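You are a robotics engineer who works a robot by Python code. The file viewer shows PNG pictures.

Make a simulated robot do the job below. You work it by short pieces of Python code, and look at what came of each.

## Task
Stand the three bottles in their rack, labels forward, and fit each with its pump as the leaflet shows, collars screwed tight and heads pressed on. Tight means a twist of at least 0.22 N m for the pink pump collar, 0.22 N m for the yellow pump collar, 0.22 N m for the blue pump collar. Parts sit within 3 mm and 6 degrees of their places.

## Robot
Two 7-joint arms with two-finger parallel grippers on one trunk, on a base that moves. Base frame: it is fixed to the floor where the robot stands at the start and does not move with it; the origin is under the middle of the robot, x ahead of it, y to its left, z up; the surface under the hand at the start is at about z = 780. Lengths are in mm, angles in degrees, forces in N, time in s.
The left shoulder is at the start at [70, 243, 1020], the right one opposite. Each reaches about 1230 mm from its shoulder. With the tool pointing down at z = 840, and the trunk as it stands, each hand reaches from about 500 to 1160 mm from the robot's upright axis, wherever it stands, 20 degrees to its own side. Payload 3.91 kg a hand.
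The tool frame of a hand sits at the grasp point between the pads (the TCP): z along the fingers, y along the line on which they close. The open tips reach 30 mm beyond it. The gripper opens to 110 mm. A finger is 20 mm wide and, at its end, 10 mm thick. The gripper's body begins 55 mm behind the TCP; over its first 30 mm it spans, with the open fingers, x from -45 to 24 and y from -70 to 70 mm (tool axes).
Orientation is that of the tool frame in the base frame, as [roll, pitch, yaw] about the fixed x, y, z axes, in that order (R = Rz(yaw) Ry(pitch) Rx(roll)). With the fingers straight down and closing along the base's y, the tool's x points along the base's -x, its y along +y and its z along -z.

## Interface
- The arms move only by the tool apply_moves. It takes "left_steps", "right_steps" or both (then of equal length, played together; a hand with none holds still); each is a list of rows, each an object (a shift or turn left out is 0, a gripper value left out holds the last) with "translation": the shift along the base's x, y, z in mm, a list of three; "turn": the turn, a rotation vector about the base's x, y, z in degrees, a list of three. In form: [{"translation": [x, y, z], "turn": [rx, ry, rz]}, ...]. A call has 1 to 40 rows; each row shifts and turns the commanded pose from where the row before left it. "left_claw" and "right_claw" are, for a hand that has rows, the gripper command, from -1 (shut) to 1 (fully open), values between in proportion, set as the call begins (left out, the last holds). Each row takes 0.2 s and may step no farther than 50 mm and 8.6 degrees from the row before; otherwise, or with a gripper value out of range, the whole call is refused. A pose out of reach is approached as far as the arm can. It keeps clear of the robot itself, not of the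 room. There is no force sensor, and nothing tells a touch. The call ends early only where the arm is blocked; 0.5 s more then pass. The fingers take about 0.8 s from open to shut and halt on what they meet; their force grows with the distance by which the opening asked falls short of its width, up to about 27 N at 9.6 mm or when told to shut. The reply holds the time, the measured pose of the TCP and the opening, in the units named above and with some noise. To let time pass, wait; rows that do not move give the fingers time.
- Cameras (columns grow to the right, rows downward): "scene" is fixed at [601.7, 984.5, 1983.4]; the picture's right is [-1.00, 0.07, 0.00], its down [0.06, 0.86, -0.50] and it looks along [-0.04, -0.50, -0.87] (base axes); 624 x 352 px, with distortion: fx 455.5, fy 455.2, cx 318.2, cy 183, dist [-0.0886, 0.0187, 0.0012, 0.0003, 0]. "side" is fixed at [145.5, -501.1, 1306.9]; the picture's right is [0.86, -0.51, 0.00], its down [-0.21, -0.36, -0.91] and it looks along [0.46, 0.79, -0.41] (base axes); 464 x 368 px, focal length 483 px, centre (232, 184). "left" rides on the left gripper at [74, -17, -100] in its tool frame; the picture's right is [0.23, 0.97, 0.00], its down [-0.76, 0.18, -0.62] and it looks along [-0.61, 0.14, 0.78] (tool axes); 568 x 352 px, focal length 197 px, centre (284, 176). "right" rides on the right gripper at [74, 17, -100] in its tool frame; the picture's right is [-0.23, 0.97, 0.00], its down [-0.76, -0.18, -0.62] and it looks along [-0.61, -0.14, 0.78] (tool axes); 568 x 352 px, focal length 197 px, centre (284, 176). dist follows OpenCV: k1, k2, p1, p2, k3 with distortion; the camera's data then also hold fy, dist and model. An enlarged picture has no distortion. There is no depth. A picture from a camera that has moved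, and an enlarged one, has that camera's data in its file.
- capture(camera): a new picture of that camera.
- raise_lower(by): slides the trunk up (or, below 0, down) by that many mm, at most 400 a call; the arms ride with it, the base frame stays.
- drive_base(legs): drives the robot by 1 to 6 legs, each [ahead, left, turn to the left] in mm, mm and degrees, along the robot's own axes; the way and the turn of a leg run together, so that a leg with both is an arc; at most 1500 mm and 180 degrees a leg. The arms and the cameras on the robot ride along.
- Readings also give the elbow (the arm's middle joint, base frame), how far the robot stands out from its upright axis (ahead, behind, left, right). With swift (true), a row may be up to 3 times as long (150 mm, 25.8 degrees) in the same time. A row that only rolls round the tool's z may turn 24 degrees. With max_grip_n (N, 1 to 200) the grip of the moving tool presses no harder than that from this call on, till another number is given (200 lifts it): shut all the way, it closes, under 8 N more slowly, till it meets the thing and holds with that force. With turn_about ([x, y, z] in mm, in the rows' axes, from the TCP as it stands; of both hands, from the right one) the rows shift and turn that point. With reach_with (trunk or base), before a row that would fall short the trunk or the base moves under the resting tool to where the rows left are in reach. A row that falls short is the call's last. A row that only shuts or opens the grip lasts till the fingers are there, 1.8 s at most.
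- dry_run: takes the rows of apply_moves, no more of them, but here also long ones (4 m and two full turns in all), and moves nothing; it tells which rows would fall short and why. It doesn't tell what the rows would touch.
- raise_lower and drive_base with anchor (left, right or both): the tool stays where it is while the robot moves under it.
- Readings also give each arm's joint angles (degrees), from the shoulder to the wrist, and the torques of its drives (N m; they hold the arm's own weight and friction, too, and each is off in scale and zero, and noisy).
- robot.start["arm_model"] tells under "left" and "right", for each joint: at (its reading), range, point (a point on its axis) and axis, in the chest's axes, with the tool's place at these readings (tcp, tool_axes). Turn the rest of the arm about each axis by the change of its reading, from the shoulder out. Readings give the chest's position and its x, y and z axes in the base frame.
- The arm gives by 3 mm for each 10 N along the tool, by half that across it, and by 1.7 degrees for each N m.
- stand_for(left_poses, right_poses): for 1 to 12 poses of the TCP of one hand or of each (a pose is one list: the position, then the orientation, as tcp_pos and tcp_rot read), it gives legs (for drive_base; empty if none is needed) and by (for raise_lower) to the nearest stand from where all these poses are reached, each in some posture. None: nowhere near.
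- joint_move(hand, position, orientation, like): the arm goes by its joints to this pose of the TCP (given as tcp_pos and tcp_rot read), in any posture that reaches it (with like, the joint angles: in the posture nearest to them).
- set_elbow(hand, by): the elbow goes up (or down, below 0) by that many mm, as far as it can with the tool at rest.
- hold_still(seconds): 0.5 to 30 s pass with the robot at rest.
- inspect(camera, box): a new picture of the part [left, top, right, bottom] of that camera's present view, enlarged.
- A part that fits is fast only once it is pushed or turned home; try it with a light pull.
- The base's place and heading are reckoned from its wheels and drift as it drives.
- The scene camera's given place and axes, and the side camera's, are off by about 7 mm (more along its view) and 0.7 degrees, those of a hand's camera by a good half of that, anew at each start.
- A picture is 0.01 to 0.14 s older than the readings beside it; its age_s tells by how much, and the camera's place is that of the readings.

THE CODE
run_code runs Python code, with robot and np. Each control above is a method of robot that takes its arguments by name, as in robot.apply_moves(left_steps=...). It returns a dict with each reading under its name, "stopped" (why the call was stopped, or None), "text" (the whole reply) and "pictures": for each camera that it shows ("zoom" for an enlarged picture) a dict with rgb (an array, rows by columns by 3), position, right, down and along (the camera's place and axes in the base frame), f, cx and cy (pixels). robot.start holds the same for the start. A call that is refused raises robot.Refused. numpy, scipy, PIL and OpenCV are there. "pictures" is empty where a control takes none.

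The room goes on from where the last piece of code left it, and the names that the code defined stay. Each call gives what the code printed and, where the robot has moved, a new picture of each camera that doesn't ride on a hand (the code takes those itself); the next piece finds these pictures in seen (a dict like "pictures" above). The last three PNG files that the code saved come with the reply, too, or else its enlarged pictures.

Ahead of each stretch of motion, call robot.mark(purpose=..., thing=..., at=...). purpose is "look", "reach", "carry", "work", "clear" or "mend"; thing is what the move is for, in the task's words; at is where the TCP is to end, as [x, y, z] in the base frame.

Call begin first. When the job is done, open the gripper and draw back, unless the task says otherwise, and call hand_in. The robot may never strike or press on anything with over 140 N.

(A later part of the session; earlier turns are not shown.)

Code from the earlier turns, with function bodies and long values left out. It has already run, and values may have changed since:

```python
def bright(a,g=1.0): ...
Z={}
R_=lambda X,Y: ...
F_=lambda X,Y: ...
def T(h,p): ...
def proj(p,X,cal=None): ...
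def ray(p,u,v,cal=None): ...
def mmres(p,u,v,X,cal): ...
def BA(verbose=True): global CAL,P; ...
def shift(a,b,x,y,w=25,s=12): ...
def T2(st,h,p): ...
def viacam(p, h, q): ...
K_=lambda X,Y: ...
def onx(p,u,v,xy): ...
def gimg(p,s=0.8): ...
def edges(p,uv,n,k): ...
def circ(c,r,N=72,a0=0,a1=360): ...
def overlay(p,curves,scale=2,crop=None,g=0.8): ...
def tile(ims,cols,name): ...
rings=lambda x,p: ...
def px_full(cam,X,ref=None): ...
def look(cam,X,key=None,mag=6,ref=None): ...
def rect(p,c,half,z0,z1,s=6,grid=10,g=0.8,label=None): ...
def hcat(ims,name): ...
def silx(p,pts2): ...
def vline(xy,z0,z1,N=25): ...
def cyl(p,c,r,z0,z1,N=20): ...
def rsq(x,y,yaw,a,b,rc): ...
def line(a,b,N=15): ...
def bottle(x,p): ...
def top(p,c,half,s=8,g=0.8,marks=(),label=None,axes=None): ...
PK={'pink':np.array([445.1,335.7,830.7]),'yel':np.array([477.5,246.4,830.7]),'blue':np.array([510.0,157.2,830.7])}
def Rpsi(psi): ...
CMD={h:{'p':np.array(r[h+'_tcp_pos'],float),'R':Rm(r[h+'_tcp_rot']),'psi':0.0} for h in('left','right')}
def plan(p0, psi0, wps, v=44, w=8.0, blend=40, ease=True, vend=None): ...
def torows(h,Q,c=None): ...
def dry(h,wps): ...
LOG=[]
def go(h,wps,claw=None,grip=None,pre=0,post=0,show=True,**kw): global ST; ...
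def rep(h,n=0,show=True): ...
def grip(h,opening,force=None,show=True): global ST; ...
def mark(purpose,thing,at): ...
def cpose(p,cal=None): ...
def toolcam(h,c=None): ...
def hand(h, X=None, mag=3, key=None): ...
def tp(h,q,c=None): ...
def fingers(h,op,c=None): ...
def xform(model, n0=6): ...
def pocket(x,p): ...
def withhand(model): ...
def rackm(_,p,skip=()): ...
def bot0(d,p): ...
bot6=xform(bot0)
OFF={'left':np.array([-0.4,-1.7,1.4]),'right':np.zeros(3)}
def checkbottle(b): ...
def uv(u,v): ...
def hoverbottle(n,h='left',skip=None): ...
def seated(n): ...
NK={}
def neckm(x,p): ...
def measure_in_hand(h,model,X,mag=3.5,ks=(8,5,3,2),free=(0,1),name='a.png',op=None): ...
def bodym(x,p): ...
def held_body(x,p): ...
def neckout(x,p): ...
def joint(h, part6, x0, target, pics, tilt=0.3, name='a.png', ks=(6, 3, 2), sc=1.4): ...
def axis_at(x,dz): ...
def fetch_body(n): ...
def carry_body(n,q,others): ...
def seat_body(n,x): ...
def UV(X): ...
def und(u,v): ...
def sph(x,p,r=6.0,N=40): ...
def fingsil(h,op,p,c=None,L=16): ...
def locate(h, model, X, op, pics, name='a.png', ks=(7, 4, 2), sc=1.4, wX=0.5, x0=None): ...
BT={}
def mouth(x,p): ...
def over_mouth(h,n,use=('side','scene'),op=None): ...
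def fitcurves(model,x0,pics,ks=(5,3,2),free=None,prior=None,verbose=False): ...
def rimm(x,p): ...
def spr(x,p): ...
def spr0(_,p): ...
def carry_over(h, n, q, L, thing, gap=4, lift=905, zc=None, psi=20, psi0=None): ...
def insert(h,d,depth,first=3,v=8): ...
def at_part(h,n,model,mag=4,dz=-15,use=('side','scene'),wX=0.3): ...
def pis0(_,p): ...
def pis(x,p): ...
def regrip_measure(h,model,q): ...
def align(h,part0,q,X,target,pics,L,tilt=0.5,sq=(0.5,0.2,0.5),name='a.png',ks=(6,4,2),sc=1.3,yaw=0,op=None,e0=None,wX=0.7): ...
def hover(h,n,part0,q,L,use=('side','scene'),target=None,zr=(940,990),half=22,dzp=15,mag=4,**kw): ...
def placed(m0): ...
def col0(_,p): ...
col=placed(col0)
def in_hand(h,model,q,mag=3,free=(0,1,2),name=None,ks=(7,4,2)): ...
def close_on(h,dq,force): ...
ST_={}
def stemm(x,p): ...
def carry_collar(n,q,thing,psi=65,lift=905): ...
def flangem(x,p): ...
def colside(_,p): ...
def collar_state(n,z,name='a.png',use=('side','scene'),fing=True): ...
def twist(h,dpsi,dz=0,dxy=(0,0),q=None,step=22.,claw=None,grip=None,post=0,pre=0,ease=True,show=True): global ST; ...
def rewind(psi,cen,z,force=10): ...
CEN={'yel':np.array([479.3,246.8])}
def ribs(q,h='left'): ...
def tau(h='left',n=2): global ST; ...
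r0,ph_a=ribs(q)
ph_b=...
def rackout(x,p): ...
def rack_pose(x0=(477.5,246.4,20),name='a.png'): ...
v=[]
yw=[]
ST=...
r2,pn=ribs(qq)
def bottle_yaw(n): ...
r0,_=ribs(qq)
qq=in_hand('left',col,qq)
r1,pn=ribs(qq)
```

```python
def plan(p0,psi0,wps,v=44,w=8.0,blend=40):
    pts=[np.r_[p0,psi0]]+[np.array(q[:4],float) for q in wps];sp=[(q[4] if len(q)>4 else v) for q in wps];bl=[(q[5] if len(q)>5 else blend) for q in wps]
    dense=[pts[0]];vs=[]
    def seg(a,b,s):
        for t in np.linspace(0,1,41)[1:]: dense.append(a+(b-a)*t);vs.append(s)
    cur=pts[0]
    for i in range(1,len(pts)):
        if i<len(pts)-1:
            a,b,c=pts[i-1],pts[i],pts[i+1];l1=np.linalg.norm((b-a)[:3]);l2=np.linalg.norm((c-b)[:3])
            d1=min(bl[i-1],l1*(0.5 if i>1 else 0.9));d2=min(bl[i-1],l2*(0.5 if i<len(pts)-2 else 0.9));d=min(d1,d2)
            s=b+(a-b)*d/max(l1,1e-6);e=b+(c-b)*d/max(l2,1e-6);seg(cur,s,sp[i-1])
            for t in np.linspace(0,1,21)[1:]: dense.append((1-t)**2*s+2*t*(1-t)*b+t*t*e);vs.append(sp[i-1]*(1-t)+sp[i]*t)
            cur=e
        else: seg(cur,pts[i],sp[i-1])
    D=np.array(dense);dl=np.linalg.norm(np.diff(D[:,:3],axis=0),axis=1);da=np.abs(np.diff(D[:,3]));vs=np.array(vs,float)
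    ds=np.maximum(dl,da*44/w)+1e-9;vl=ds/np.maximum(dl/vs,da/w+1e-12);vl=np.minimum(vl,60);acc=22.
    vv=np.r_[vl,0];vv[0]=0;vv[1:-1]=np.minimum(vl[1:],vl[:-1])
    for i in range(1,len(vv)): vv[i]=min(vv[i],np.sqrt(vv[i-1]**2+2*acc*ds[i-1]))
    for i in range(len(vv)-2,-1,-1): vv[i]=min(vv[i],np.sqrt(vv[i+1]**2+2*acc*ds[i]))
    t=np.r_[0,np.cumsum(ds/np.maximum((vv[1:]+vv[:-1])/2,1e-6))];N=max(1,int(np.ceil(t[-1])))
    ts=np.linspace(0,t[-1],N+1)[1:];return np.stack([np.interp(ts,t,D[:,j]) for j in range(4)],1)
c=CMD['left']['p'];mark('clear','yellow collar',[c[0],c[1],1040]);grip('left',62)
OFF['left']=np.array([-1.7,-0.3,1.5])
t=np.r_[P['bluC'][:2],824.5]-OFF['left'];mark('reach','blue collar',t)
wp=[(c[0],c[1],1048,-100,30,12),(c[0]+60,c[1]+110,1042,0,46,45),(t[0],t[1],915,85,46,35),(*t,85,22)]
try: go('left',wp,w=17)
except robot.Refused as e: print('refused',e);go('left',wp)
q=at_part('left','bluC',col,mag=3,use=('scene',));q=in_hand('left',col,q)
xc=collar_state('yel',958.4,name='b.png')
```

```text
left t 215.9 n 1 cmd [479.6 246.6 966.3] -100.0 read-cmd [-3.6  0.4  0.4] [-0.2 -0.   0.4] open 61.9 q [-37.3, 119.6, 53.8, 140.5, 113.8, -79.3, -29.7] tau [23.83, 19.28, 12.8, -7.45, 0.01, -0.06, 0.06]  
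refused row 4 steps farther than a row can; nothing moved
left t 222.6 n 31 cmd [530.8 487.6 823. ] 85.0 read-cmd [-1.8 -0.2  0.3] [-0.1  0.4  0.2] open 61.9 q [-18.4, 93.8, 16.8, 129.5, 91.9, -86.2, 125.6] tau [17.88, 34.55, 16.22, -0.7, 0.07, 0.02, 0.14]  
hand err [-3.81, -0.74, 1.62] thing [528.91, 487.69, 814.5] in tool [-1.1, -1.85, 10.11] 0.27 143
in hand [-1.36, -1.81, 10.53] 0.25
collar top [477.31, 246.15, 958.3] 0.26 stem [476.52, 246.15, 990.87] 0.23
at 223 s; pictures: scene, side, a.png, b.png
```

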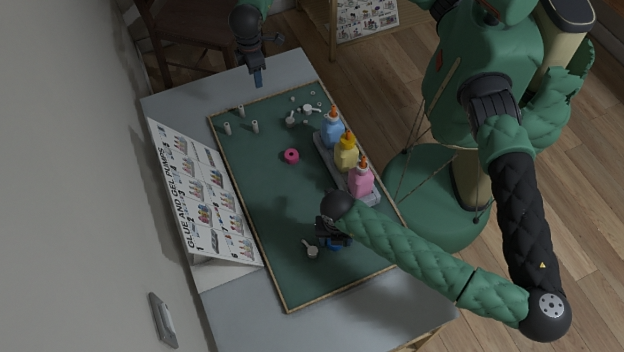

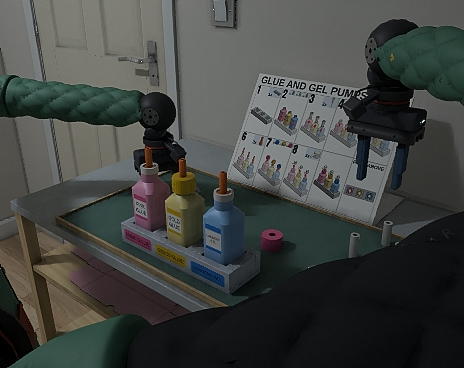

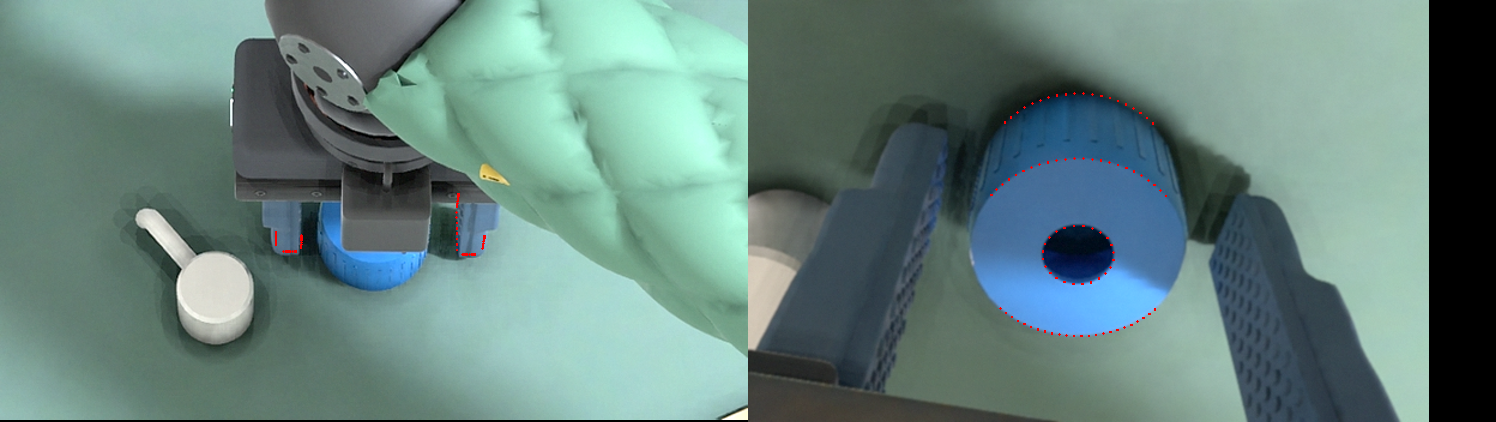

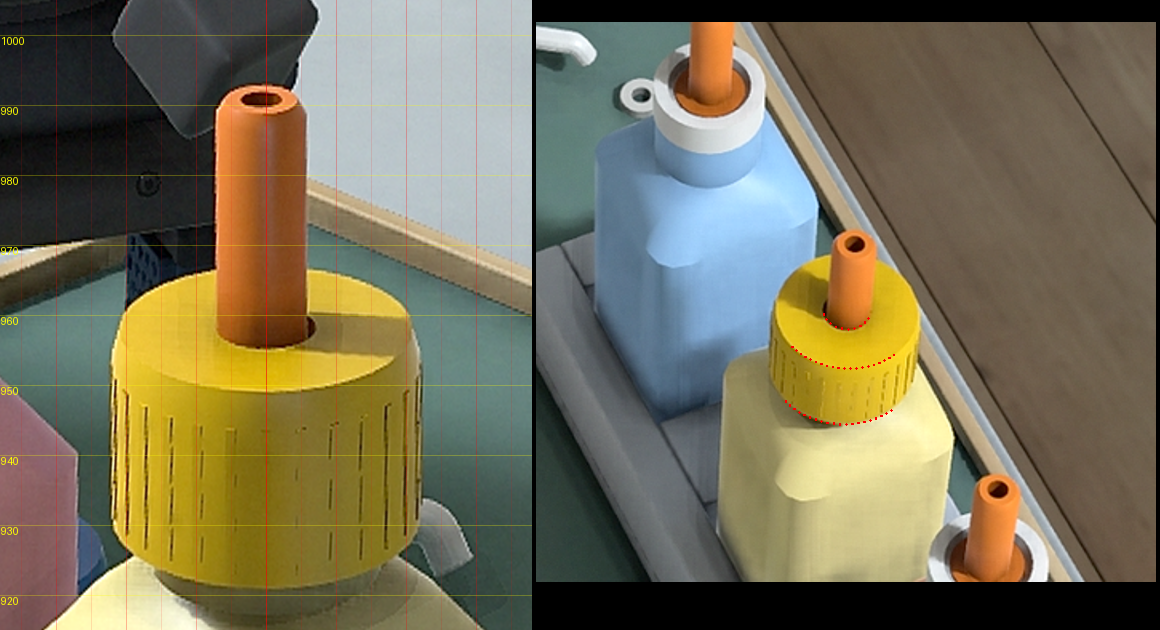

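```python
close_on('left',[q[0]+0.7,q[1]-0.1,0],10)
q=in_hand('left',col,np.array([-0.7,0,q[2]]))
def remeasure(n):
    X=np.r_[BT[n][:2],991];ps=[look('side',X-[0,0,20]),look('scene',X-[0,0,20])]
    x,e,m=fitcurves(stemm,X,ps,ks=(4,2,1.5));ST_[n]=x;xm,e2,m=fitcurves(mouth,BT[n],ps,ks=(3,2),free=[0,1]);BT[n]=xm;print(n,'stem',x.round(2).tolist(),round(e,2),'mouth',xm.round(2).tolist(),round(e2,2))
remeasure('blue')
OFF['left']=np.array([-1.7,-0.7,1.8])
carry_collar('blue',q+[0.5,0,0],'blue collar',psi=85,lift=965)
print([l for l in ST['text'].split('\n') if 'allow' in l])
d,x=hover('left','blue',col0,q+[0.2,0,-0.4],27,target=flangem,zr=(935,1010),half=28,dzp=25,mag=3,wX=0.2)
```

```text
left t 224.3 n 6 cmd [532.7 488.  823. ] 85.0 read-cmd [-2.4 -1.1  2.1] [-0.1  0.3  0.1] open 43.9 q [-18.5, 94.3, 16.8, 129.3, 92.1, -85.6, 125.5] tau [17.33, 34.67, 15.81, -0.67, -0.2, 0.03, 0.03]  
in hand [-1.18, 0.11, 10.94] 0.24
blue stem [510.08, 156.55, 990.9] 0.21 mouth [510.26, 156.33, 954.99] 0.25
left t 228.2 n 17 cmd [ 511.7  156.8 1008.6] 85.0 read-cmd [-0.7 -0.6  2. ] [-0.   0.5 -0. ] open 43.5 q [-26.5, 140.2, 44.8, 133.8, 127.5, -65.4, 151.3] tau [26.02, 12.87, 10.7, -10.36, -0.08, 0.03, 0.1]  
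["left joints allow a turn about the tool's z of: [330.0, -20.0]"]
hand err [-2.53, -0.76, 1.94] [0.01, 0.03, -0.03] in tool [-0.69, -0.03, 9.86] tilt [-0.06, -0.02] bottom [509.33, 156.66, 973.72] target moved [0.03, 0.12] 0.32
shift [0.96, -0.2, -18.73]
at 228 s; pictures: scene, side, a.png, b.png
```

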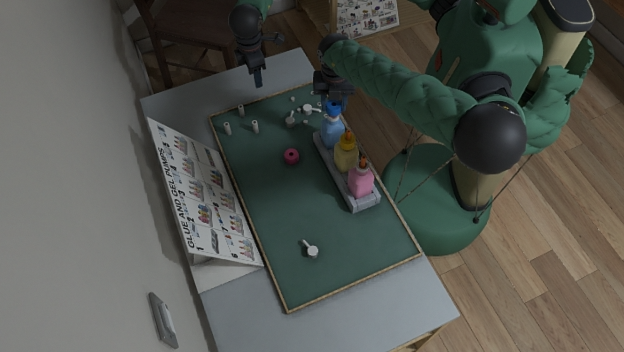

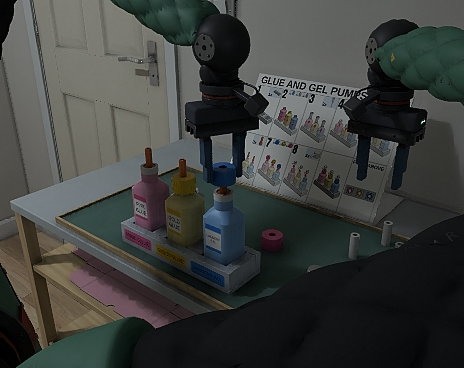

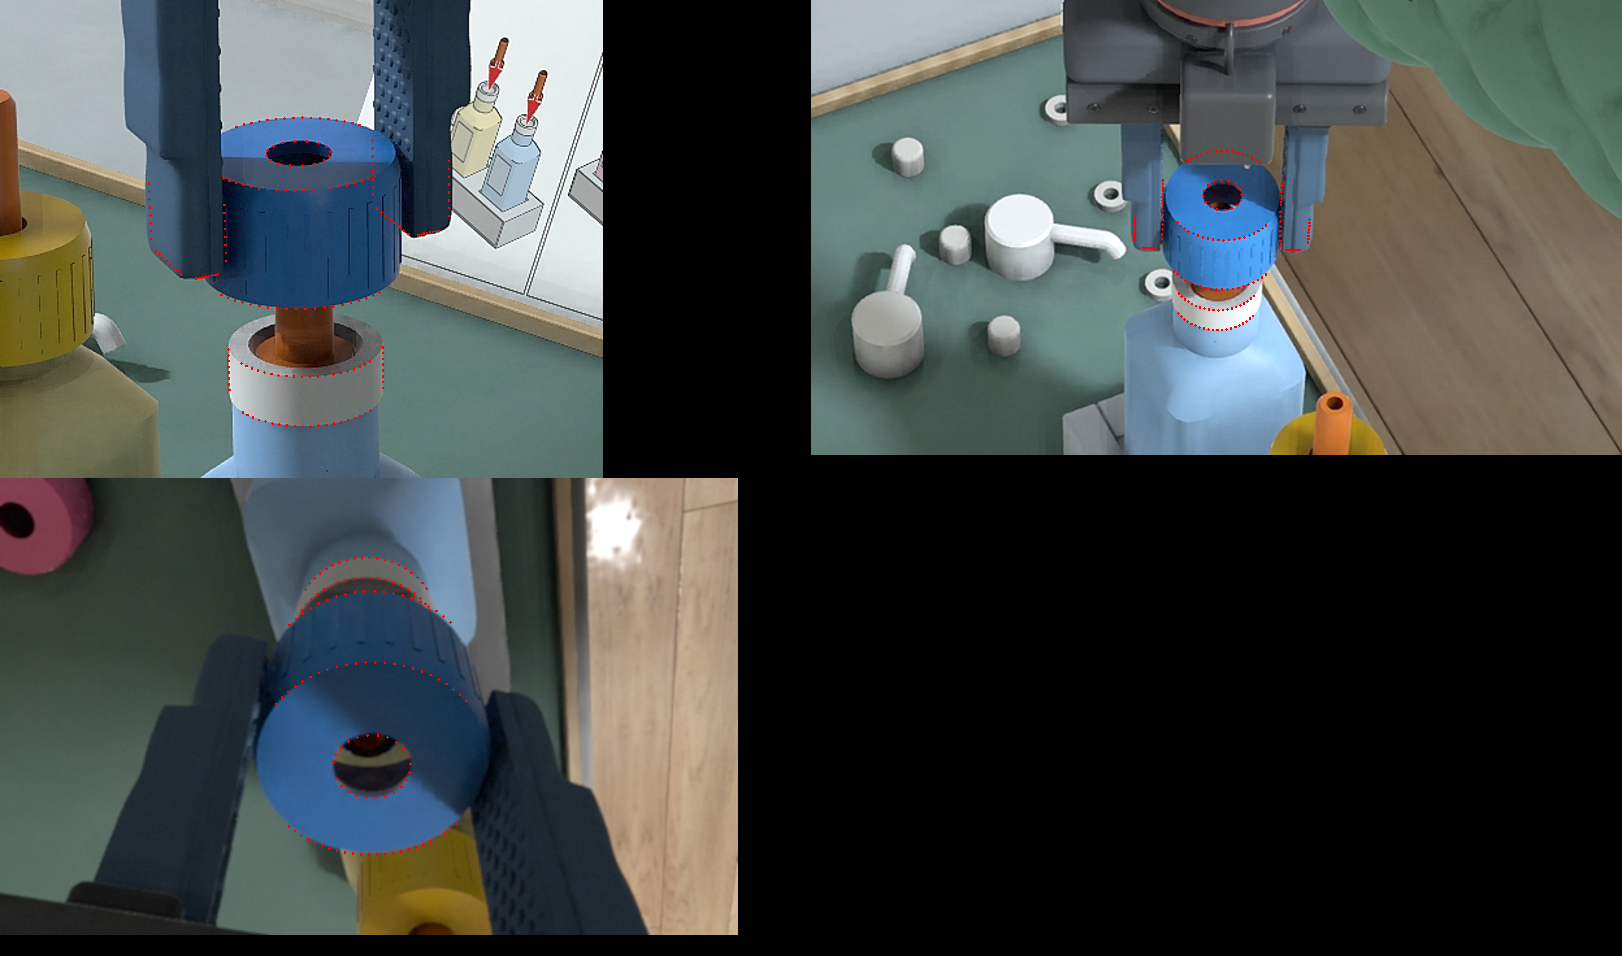

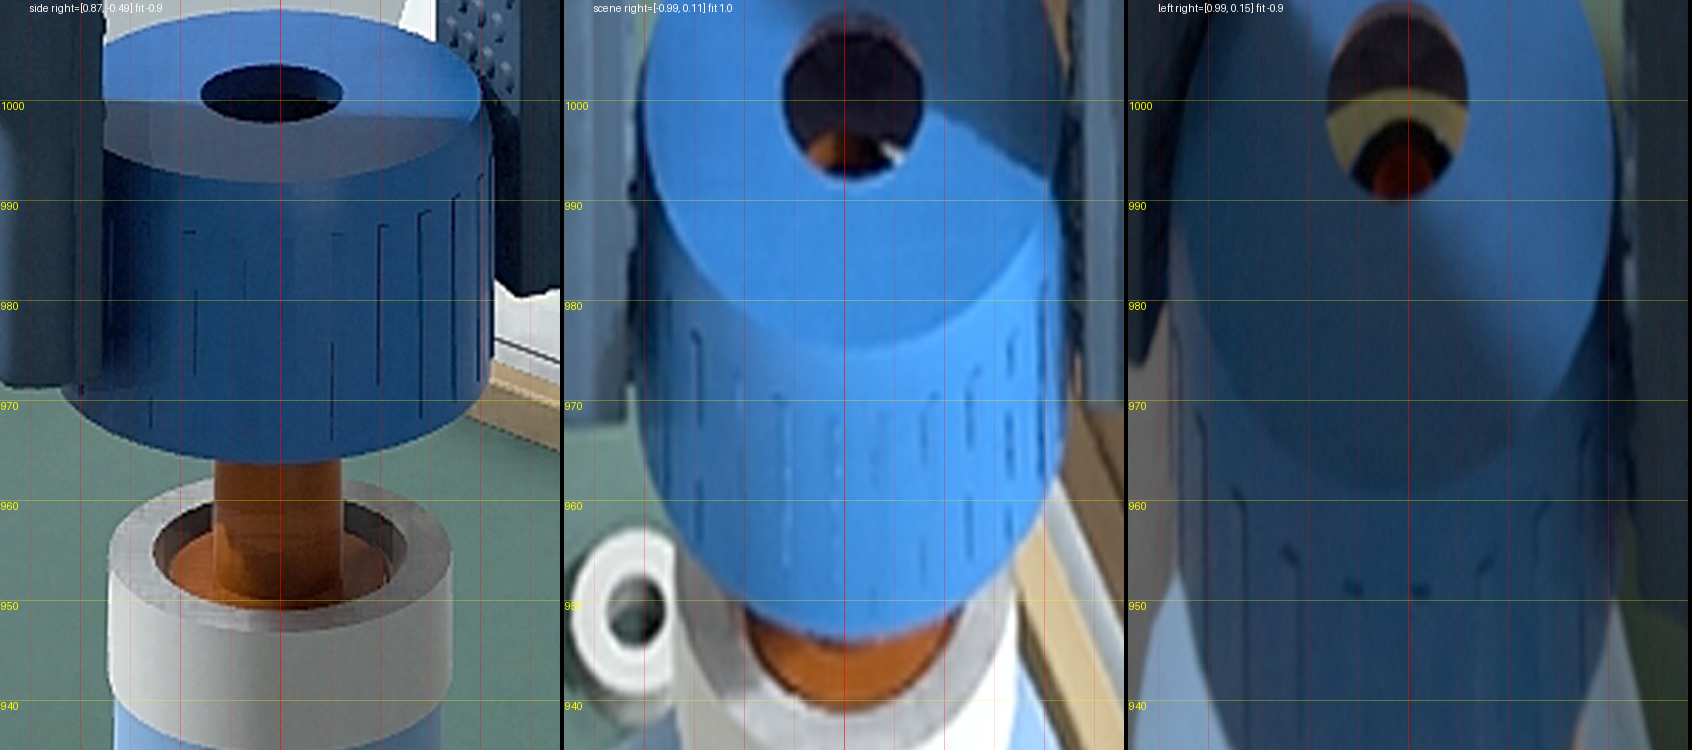

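```python
c=CMD['left']['p'].copy()
go('left',[(c[0]+.8,c[1],c[2]-2,85,4,1),(c[0]+.8,c[1],c[2]-14,85,5,1),(c[0]+.9,c[1]+.2,c[2]-24,85,6,1),(c[0]+1.0,c[1]+.5,c[2]-35.3,85,6)])
xc=collar_state('blue',967.4)
if abs(xc[2]-967.4)<0.8:
    mark('work','blue collar',CMD['left']['p']-[0,0,8])
    r0,_=ribs(q)
    twist('left',-325,dz=-2.3,dxy=(NK['blue'][:2]-xc[:2])*0.7,step=23.5)
    xc=collar_state('blue',964.8,name='b.png');q=in_hand('left',col,q);print(r0,ribs(q)[0])
```

```text
left t 230.0 n 7 cmd [512.7 157.3 973.3] 85.0 read-cmd [-1.7 -0.4  2.6] [-0.   0.5  0.1] open 43.5 q [-30.3, 139.7, 45.0, 135.1, 123.1, -63.6, 154.2] tau [25.06, 13.47, 9.64, -7.4, -0.11, 0.2, 0.1]  
collar top [510.3, 157.4, 967.43] 0.25 stem [510.12, 157.4, 990.98] 0.26
left t 233.4 n 15 cmd [512.6 157.1 971. ] -240.0 read-cmd [-1.9 -0.3  3.2] [-0.2  0.3  0.4] open 43.5 q [-53.6, 129.3, 71.2, 135.3, 113.2, -81.2, -160.5] tau [27.66, 10.3, 11.47, -6.08, -0.25, 0.07, 0.01]  
collar top [510.13, 157.29, 964.75] 0.24 stem [509.98, 157.29, 990.94] 0.24
in hand [-1.24, 0.15, 10.43] 0.24
5.676257519437297 5.30649358364311
at 233 s; pictures: scene, side, a.png, b.png
```

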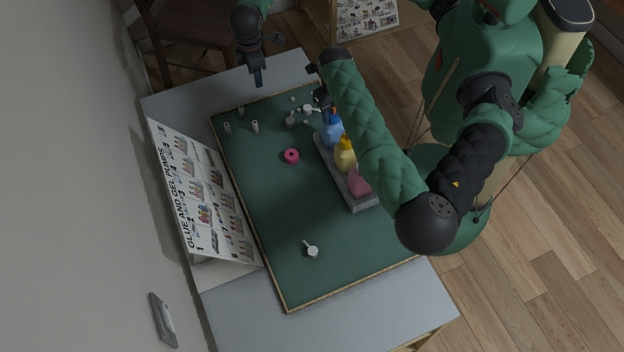

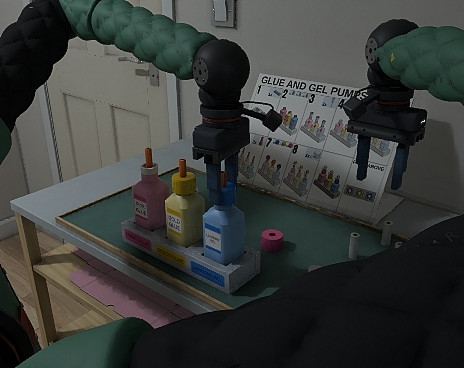

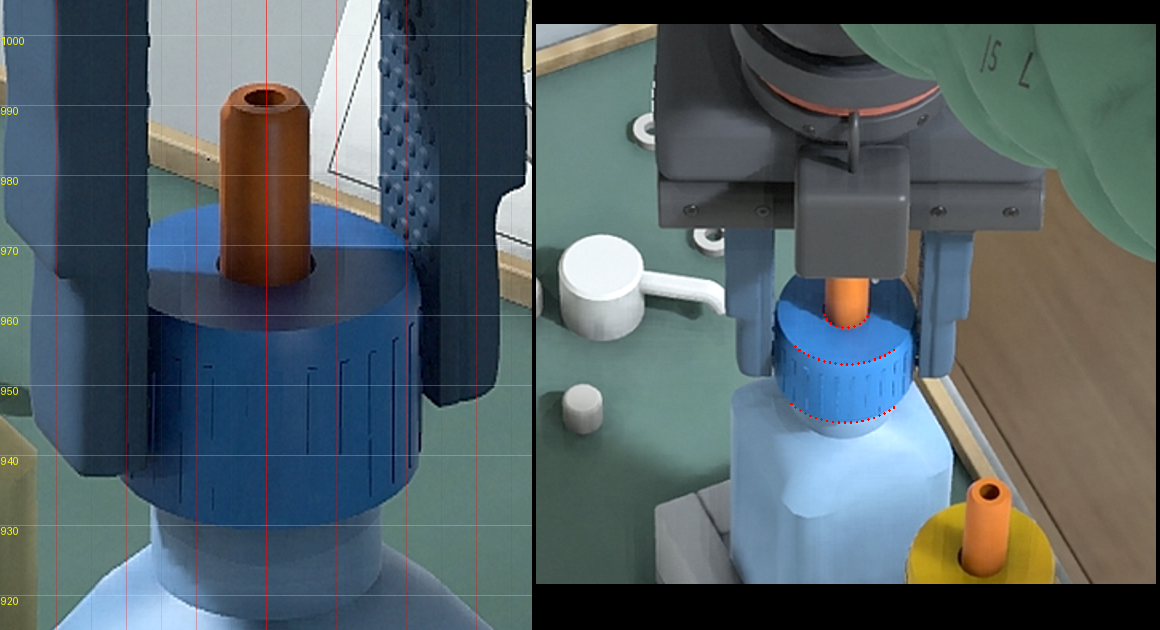

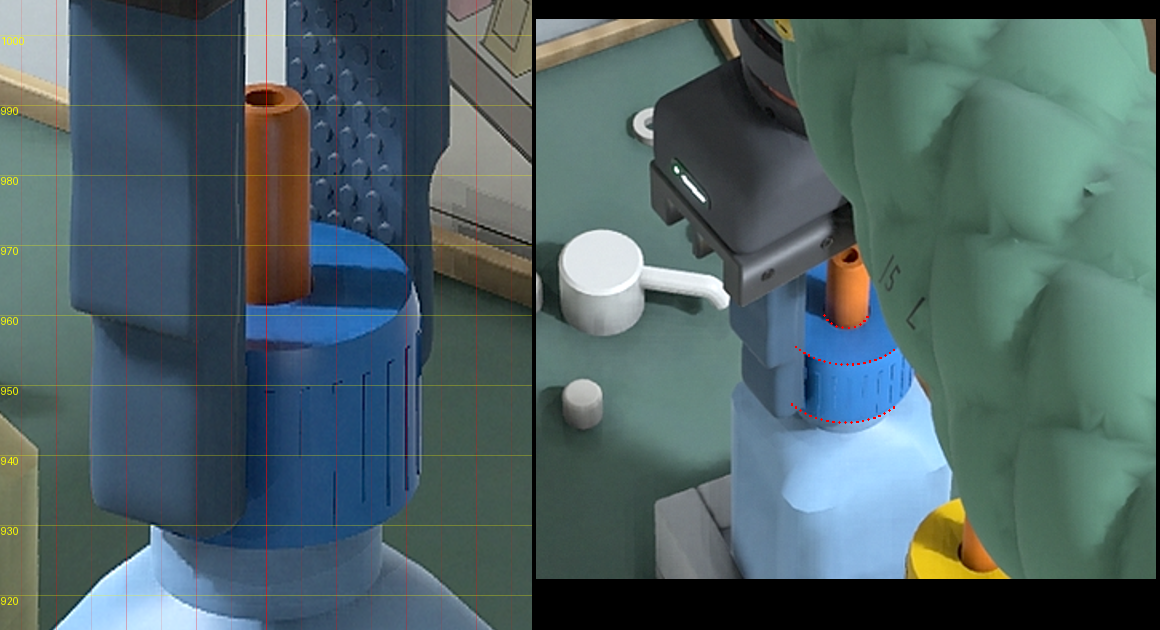

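```python
CEN['blue']=CMD['left']['p'][:2].copy()
for k in range(2):
    rewind(88,CEN['blue'],xc[2]+8.4,force=10)
    q=in_hand('left',col,q);r0,_=ribs(q)
    twist('left',-332,dz=-3.2,step=23.5)
    xc=collar_state('blue',xc[2]-2.77,name='a.png');q=in_hand('left',col,q);print('ribs',r0,ribs(q)[0])
    if ST['stopped'] or abs(ST['left_joint torques'][6])>0.25: break
```

```text
left t 239.4 n 1 cmd [512.6 157.1 973.2] 88.0 read-cmd [-3.  -0.4  1.3] [-0.   0.4  0.2] open 43.7 q [-24.5, 145.0, 37.4, 135.3, 127.7, -57.1, 152.3] tau [26.48, 11.39, 10.73, -9.87, -0.04, 0.05, -0.02]  
in hand [-0.77, 0.17, 11.01] 0.23
left t 243.8 n 16 cmd [512.6 157.1 970. ] -244.0 read-cmd [-2.6  1.2  1.5] [-0.3  0.5 -0.1] open 43.5 q [-53.3, 129.4, 70.7, 135.5, 113.0, -80.8, -165.0] tau [29.83, 10.54, 13.74, -6.26, 0.01, 0.05, 0.0]  
collar top [510.34, 157.16, 962.26] 0.26 stem [510.43, 157.16, 991.19] 0.23
in hand [-0.73, 0.1, 10.92] 0.24
ribs -0.7270633313163962 -1.055607047600527
left t 250.1 n 1 cmd [512.6 157.1 970.7] 88.0 read-cmd [-0.8  0.8  1.9] [-0.1  0.4  0.2] open 43.5 q [-28.2, 141.5, 41.8, 135.4, 124.2, -60.8, 155.7] tau [26.13, 11.97, 10.64, -8.8, -0.02, 0.04, 0.09]  
in hand [-0.34, 0.04, 11.42] 0.2
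left t 253.8 n 16 cmd [512.6 157.1 967.5] -244.0 read-cmd [-2.6  0.4  1.2] [-0.   0.5 -0.1] open 43.5 q [-52.5, 129.8, 69.4, 135.5, 113.0, -80.0, -165.0] tau [29.98, 10.4, 13.49, -6.63, 0.05, 0.35, 0.04]  
collar top [510.14, 155.95, 959.46] 0.24 stem [510.17, 155.95, 991.12] 0.23
in hand [-0.4, 0.1, 11.39] 0.27
ribs -2.468507468203498 -3.041884135382413
at 254 s; pictures: scene, side, a.png
```

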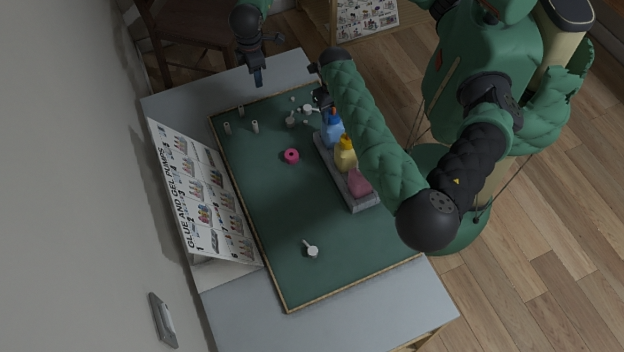

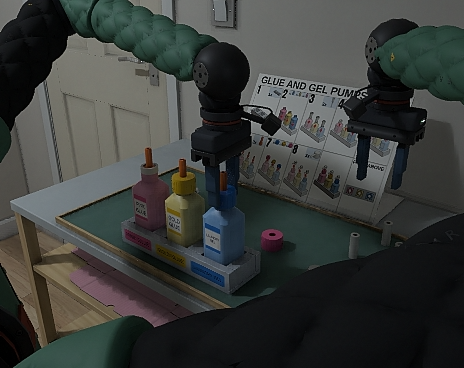

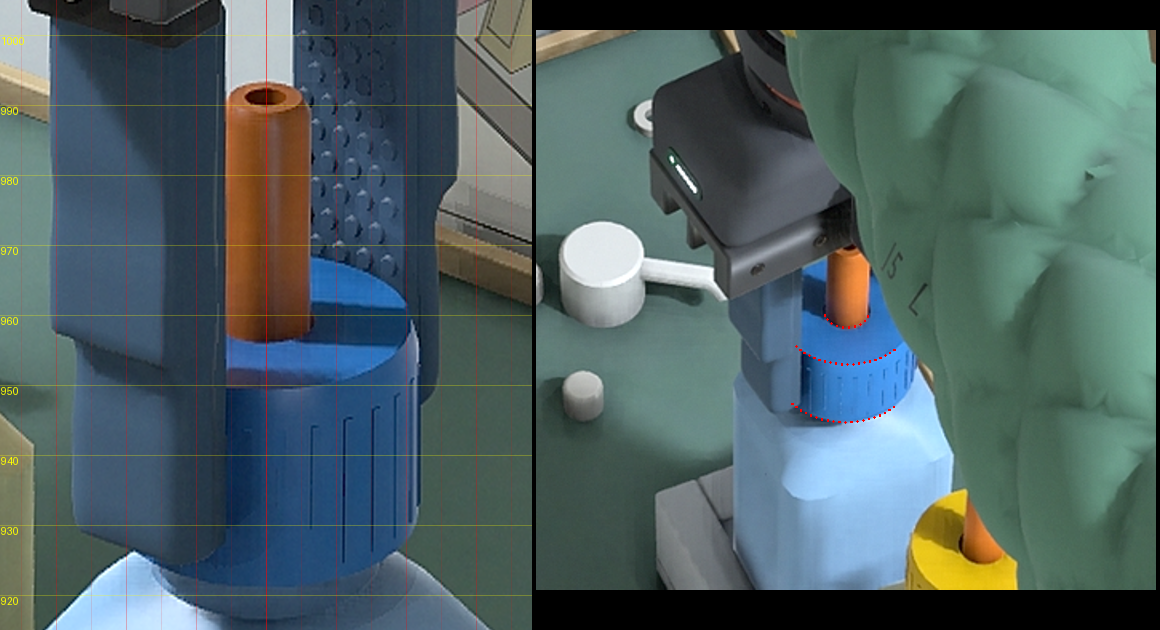

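```python
def finish(n,first,z,psi=88,force=16):
    global q
    rewind(psi,CEN[n],z,force=force)
    q=in_hand('left',col,q);r0,_=ribs(q)
    for dps in (first,-15,-15,-15,-15):
        twist('left',dps,dz=dps/120.,step=21,ease=abs(dps)>40,show=False);t7=ST['left_joint torques'][6];r1,_=ribs(q)
        print('psi',CMD['left']['psi'],'tau7',t7,'ribs',round(r1-r0,1),'rot err',LOG[-1][4],ST['stopped'])
        if t7<-0.33 or ST['stopped']: break
    print(tau(n=1));return collar_state(n,958.4)
xc=finish('blue',-105,xc[2]+8.4)
```

```text
left t 259.5 n 1 cmd [512.6 157.1 967.9] 88.0 read-cmd [-1.6  0.8  0.6] [-0.1  0.5  0.2] open 43.4 q [-26.6, 143.4, 39.2, 135.6, 125.5, -58.3, 154.4] tau [25.85, 11.5, 10.04, -9.26, -0.06, 0.11, -0.02]  
in hand [-0.49, 0.1, 10.53] 0.25
psi -17.0 tau7 -0.19 ribs 0.2 rot err [0.2 0.2 0.7] None
psi -32.0 tau7 -0.29 ribs 6.7 rot err [-0.  -0.1  0.8] None
psi -47.0 tau7 -0.38 ribs 8.9 rot err [-0.2 -0.1  0.8] None
[-0.38, -0.31]
collar top [510.24, 157.82, 958.67] 0.31 stem [509.54, 157.82, 990.98] 0.24
at 263 s; pictures: scene, side, a.png
```

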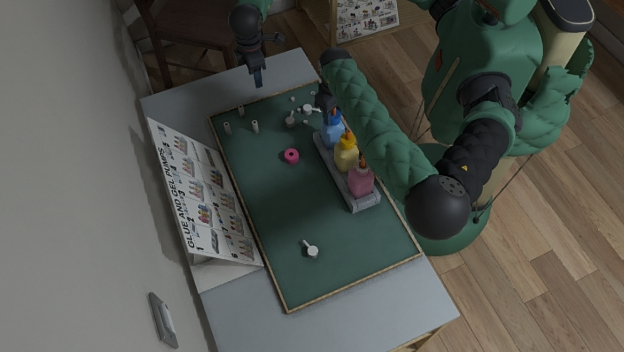

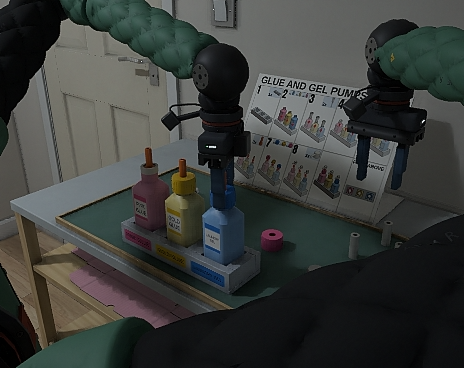

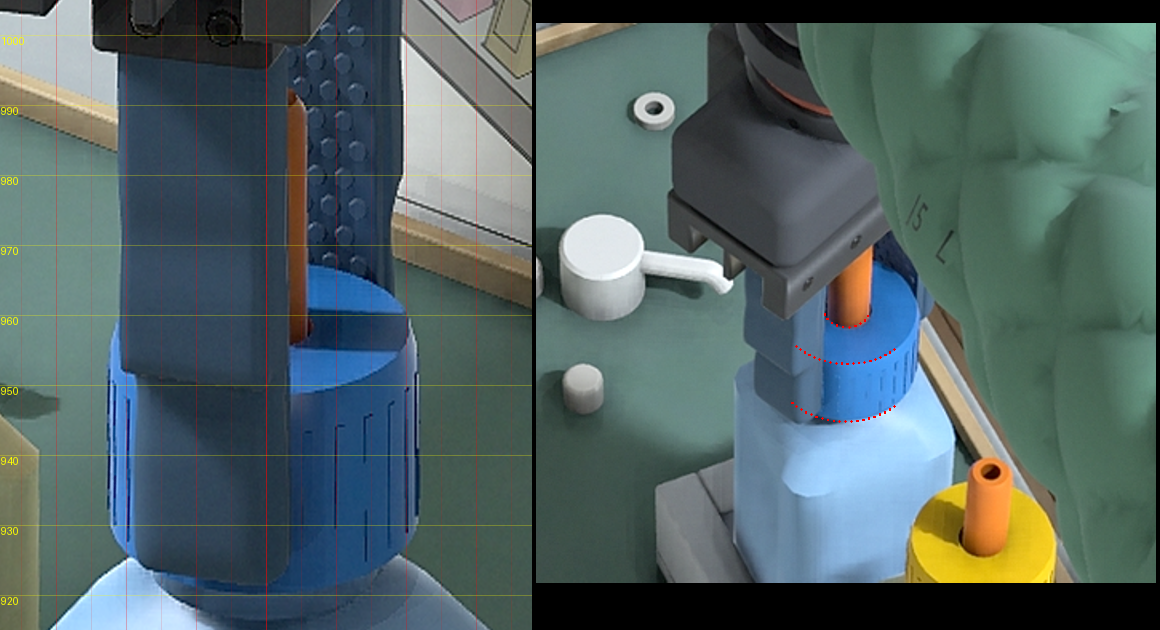

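```python
c=CMD['left']['p'];mark('clear','blue collar',[c[0],c[1],1040]);grip('left',62)
OFF['left']=np.array([-2.0,-0.3,1.5])
t=np.r_[P['pinkC'][:2],824.5]-OFF['left'];mark('reach','pink collar',t)
go('left',[(c[0],c[1],1046,CMD['left']['psi'],30,12),(t[0]-25,t[1]-3,1040,42,46,30),(t[0],t[1],940,50,46,30),(*t,50,24)])
q=at_part('left','pinkC',col,mag=3,use=('side',));q=in_hand('left',col,q)
xc=collar_state('blue',958.4,name='b.png',use=('side',))
```

```text
left t 264.0 n 1 cmd [512.6 157.1 966.7] -47.0 read-cmd [-1.3  0.8  0.1] [ 0.4 -0.1  0.1] open 62.4 q [-46.5, 131.7, 62.7, 135.7, 114.2, -76.0, 30.7] tau [30.28, 12.33, 13.65, -7.26, -0.06, -0.13, 0.04]  
left t 268.9 n 22 cmd [642.4 190.9 823. ] 50.0 read-cmd [-1.4 -0.3  2. ] [ 0.2  0.6 -0. ] open 62.4 q [-51.6, 139.1, 43.9, 122.8, 105.9, -60.4, 116.1] tau [37.04, 10.59, 14.18, -4.64, -0.09, 0.05, -0.01]  
hand err [-3.13, -0.54, 2.97] thing [640.09, 190.3, 814.45] in tool [-0.51, -0.64, 11.52] 0.28 145
in hand [-0.68, -0.6, 11.84] 0.23
collar top [510.08, 157.56, 958.01] 0.24 stem [509.81, 157.56, 990.69] 0.27
at 269 s; pictures: scene, side, a.png, b.png
```

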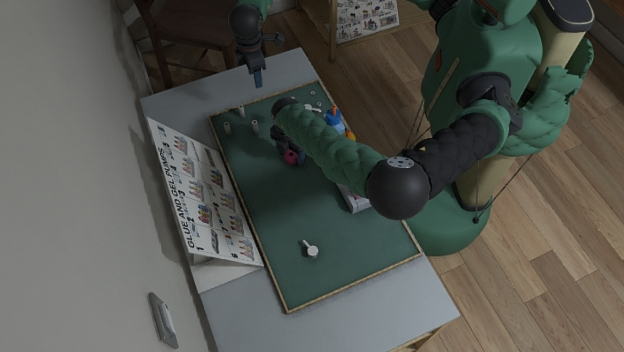

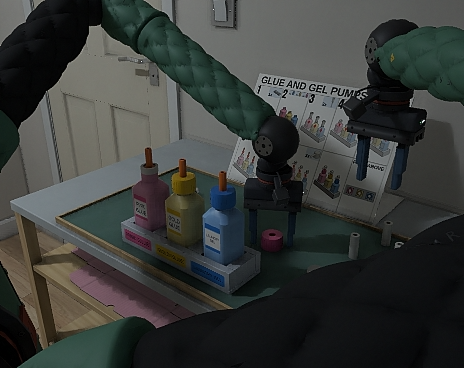

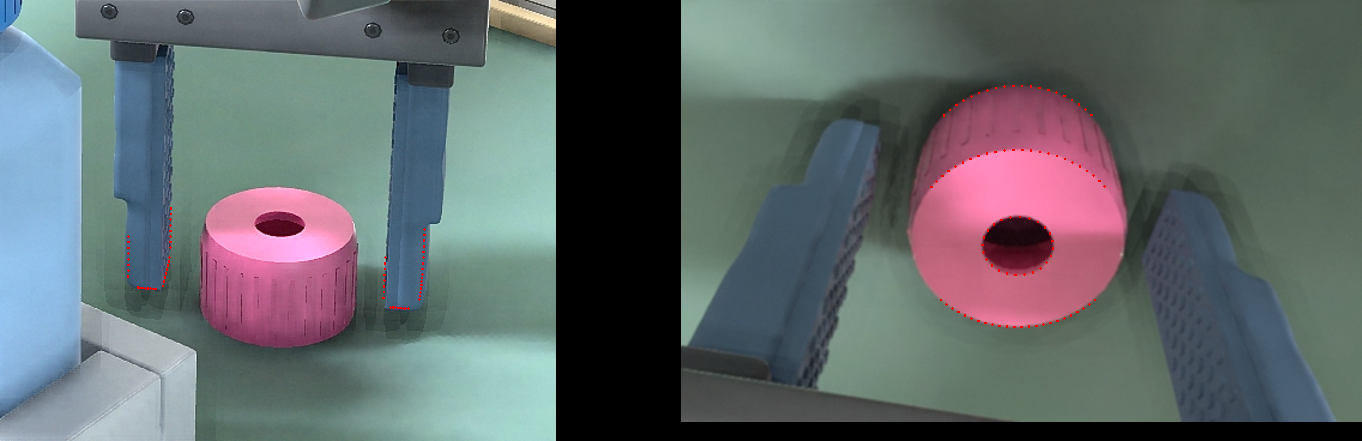

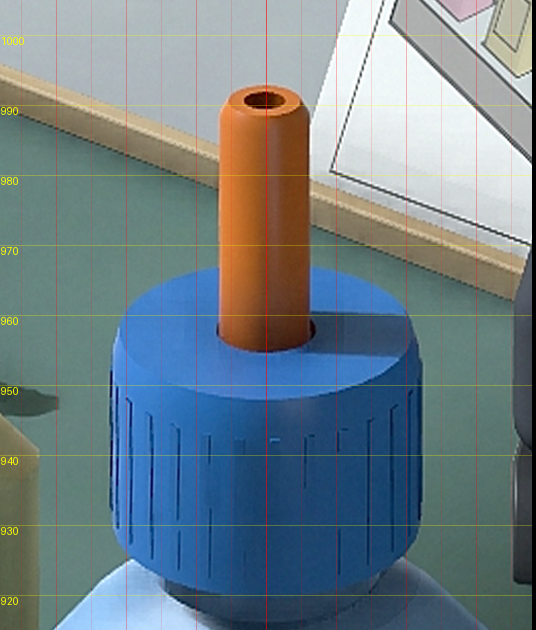

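```python
close_on('left',[q[0]+0.7,q[1]-0.1,1.0],10)
q=in_hand('left',col,np.array([-0.7,0,q[2]-1]))
BT['pink']=np.array([445.21,334.28,954.9])
OFF['left']=np.array([-1.0,0.0,1.5])
carry_collar('pink',q+[0.5,0,0],'pink collar',psi=95,lift=975)
print([l for l in ST['text'].split('\n') if 'allow' in l])
d,x=hover('left','pink',col0,q+[0.2,0,-0.4],27,target=flangem,zr=(935,1010),half=28,dzp=25,mag=3,wX=0.3)
```

```text
left t 270.6 n 6 cmd [642.9 190.5 822. ] 50.0 read-cmd [-1.3 -0.6  1.8] [ 0.2  0.4 -0.1] open 43.4 q [-51.6, 139.2, 43.8, 122.7, 105.9, -60.2, 116.2] tau [36.75, 9.09, 13.98, -4.59, 0.16, 0.16, 0.02]  
in hand [-0.59, 0.02, 11.02] 0.22
left t 274.6 n 17 cmd [ 446.3  334.5 1009. ] 95.0 read-cmd [-3.3  1.   2.3] [-0.2  0.7  0.2] open 43.6 q [-13.4, 110.3, 35.1, 140.6, 118.5, -86.9, 153.7] tau [16.45, 28.46, 12.18, -7.71, -0.01, 0.02, 0.12]  
["left joints allow a turn about the tool's z of: [330.0, -40.0]"]
hand err [-2.69, -0.15, 0.98] [-0.07, 0.07, -0.05] in tool [-0.13, -0.11, 10.12] tilt [-0.34, 0.18] bottom [443.6, 334.23, 972.88] target moved [0.15, 0.2] 0.36
shift [1.76, 0.24, -17.98]
at 275 s; pictures: scene, side, a.png, b.png
```

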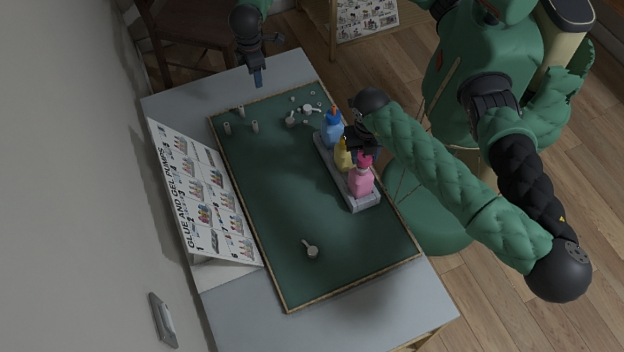

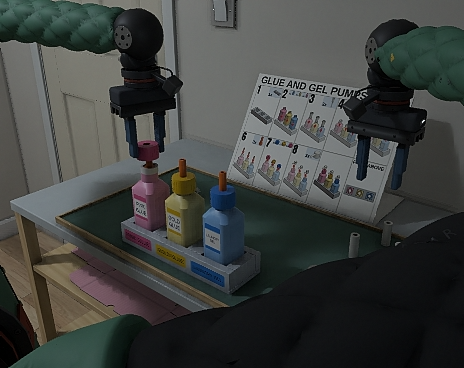

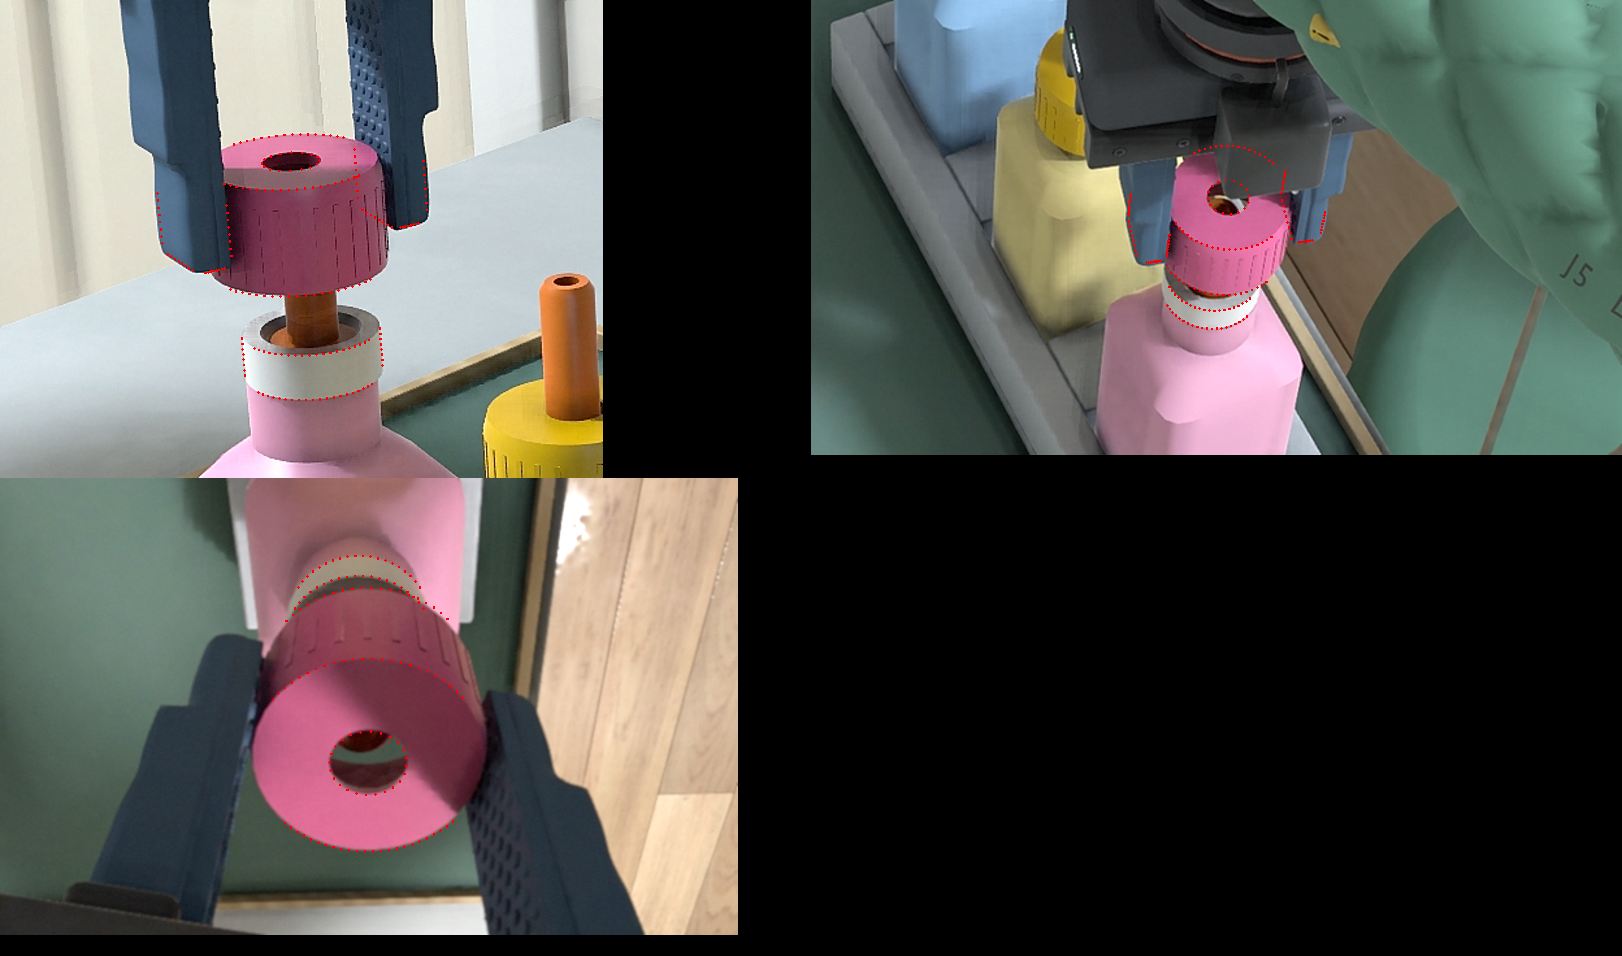

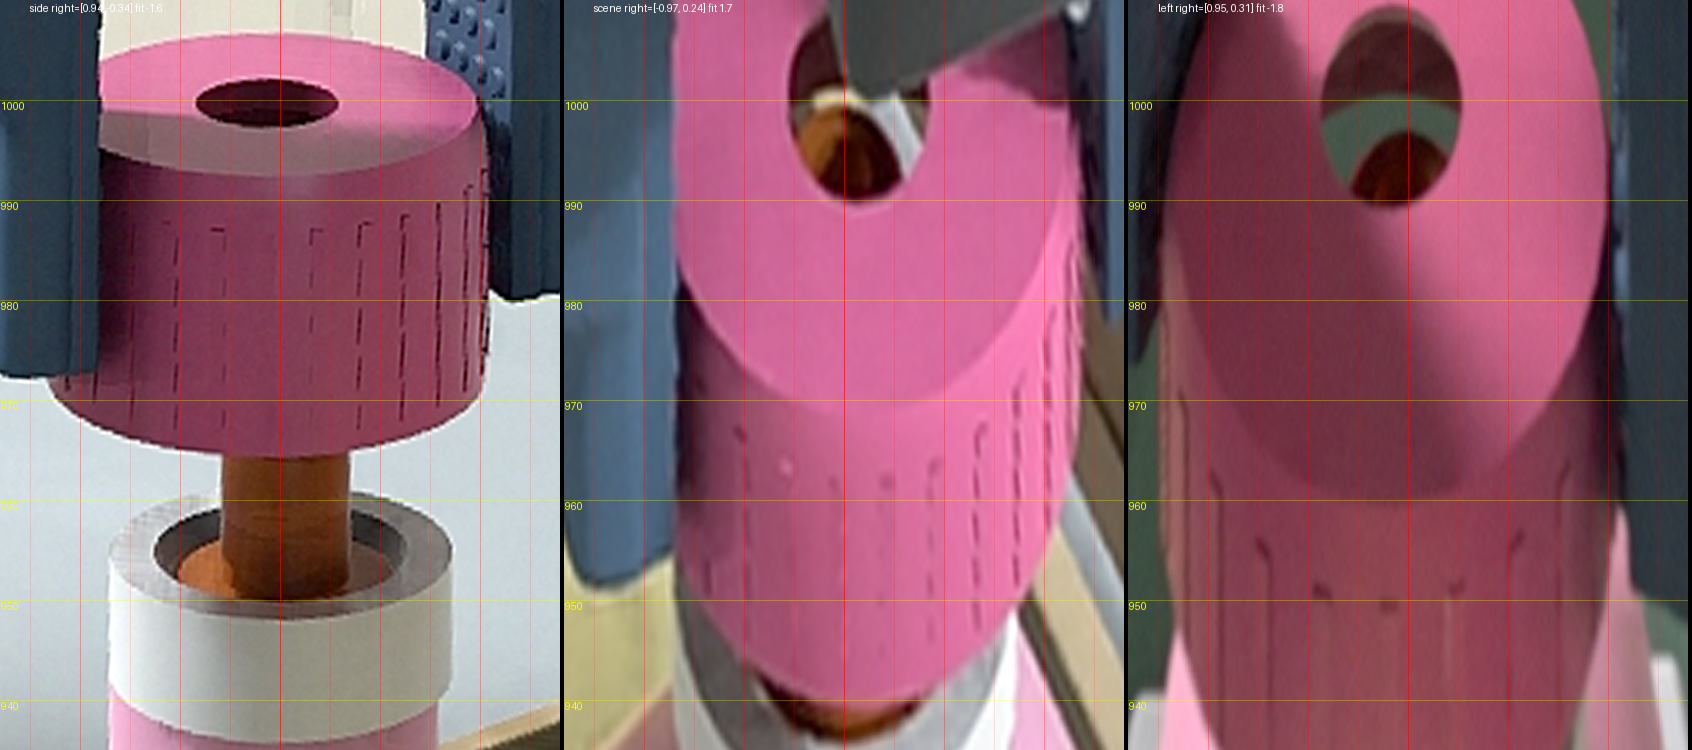

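```python
c=CMD['left']['p'].copy()
go('left',[(c[0]+1.8,c[1]-.4,c[2]-1.5,95,3,.7),(c[0]+1.8,c[1]-.4,c[2]-13,95,5,1),(c[0]+1.6,c[1]+.2,c[2]-23,95,6,1),(c[0]+1.4,c[1]+1.1,c[2]-34.5,95,6)])
xc=collar_state('pink',967.4)
if abs(xc[2]-967.4)<0.8:
    mark('work','pink collar',CMD['left']['p']-[0,0,8])
    r0,_=ribs(q)
    twist('left',-325,dz=-2.3,dxy=(NK['pink'][:2]-xc[:2])*0.7,step=23.5)
    xc=collar_state('pink',964.8,name='b.png');q=in_hand('left',col,q);print(r0,ribs(q)[0])
```

```text
left t 276.6 n 7 cmd [447.7 335.6 974.5] 95.0 read-cmd [-3.7 -0.4  2.7] [-0.4  0.3  0.2] open 43.6 q [-15.6, 109.3, 33.3, 142.2, 114.5, -84.8, 154.4] tau [14.11, 28.44, 9.64, -5.81, 0.2, 0.02, 0.07]  
collar top [444.27, 335.07, 967.34] 0.24 stem [444.88, 335.07, 990.26] 0.2
left t 280.0 n 15 cmd [448.2 335.9 972.2] -230.0 read-cmd [-2.3  0.7  1.1] [-0.2  0.3  0.2] open 43.6 q [-35.4, 103.4, 55.1, 142.4, 111.7, -92.1, -167.3] tau [16.94, 23.36, 11.08, -4.91, -0.32, 0.05, 0.11]  
collar top [445.41, 335.92, 964.66] 0.37 stem [445.57, 335.92, 990.16] 0.22
in hand [-0.65, 0.14, 10.79] 0.25
-2.0605926216507644 -2.3438696454357646
at 280 s; pictures: scene, side, a.png, b.png
```

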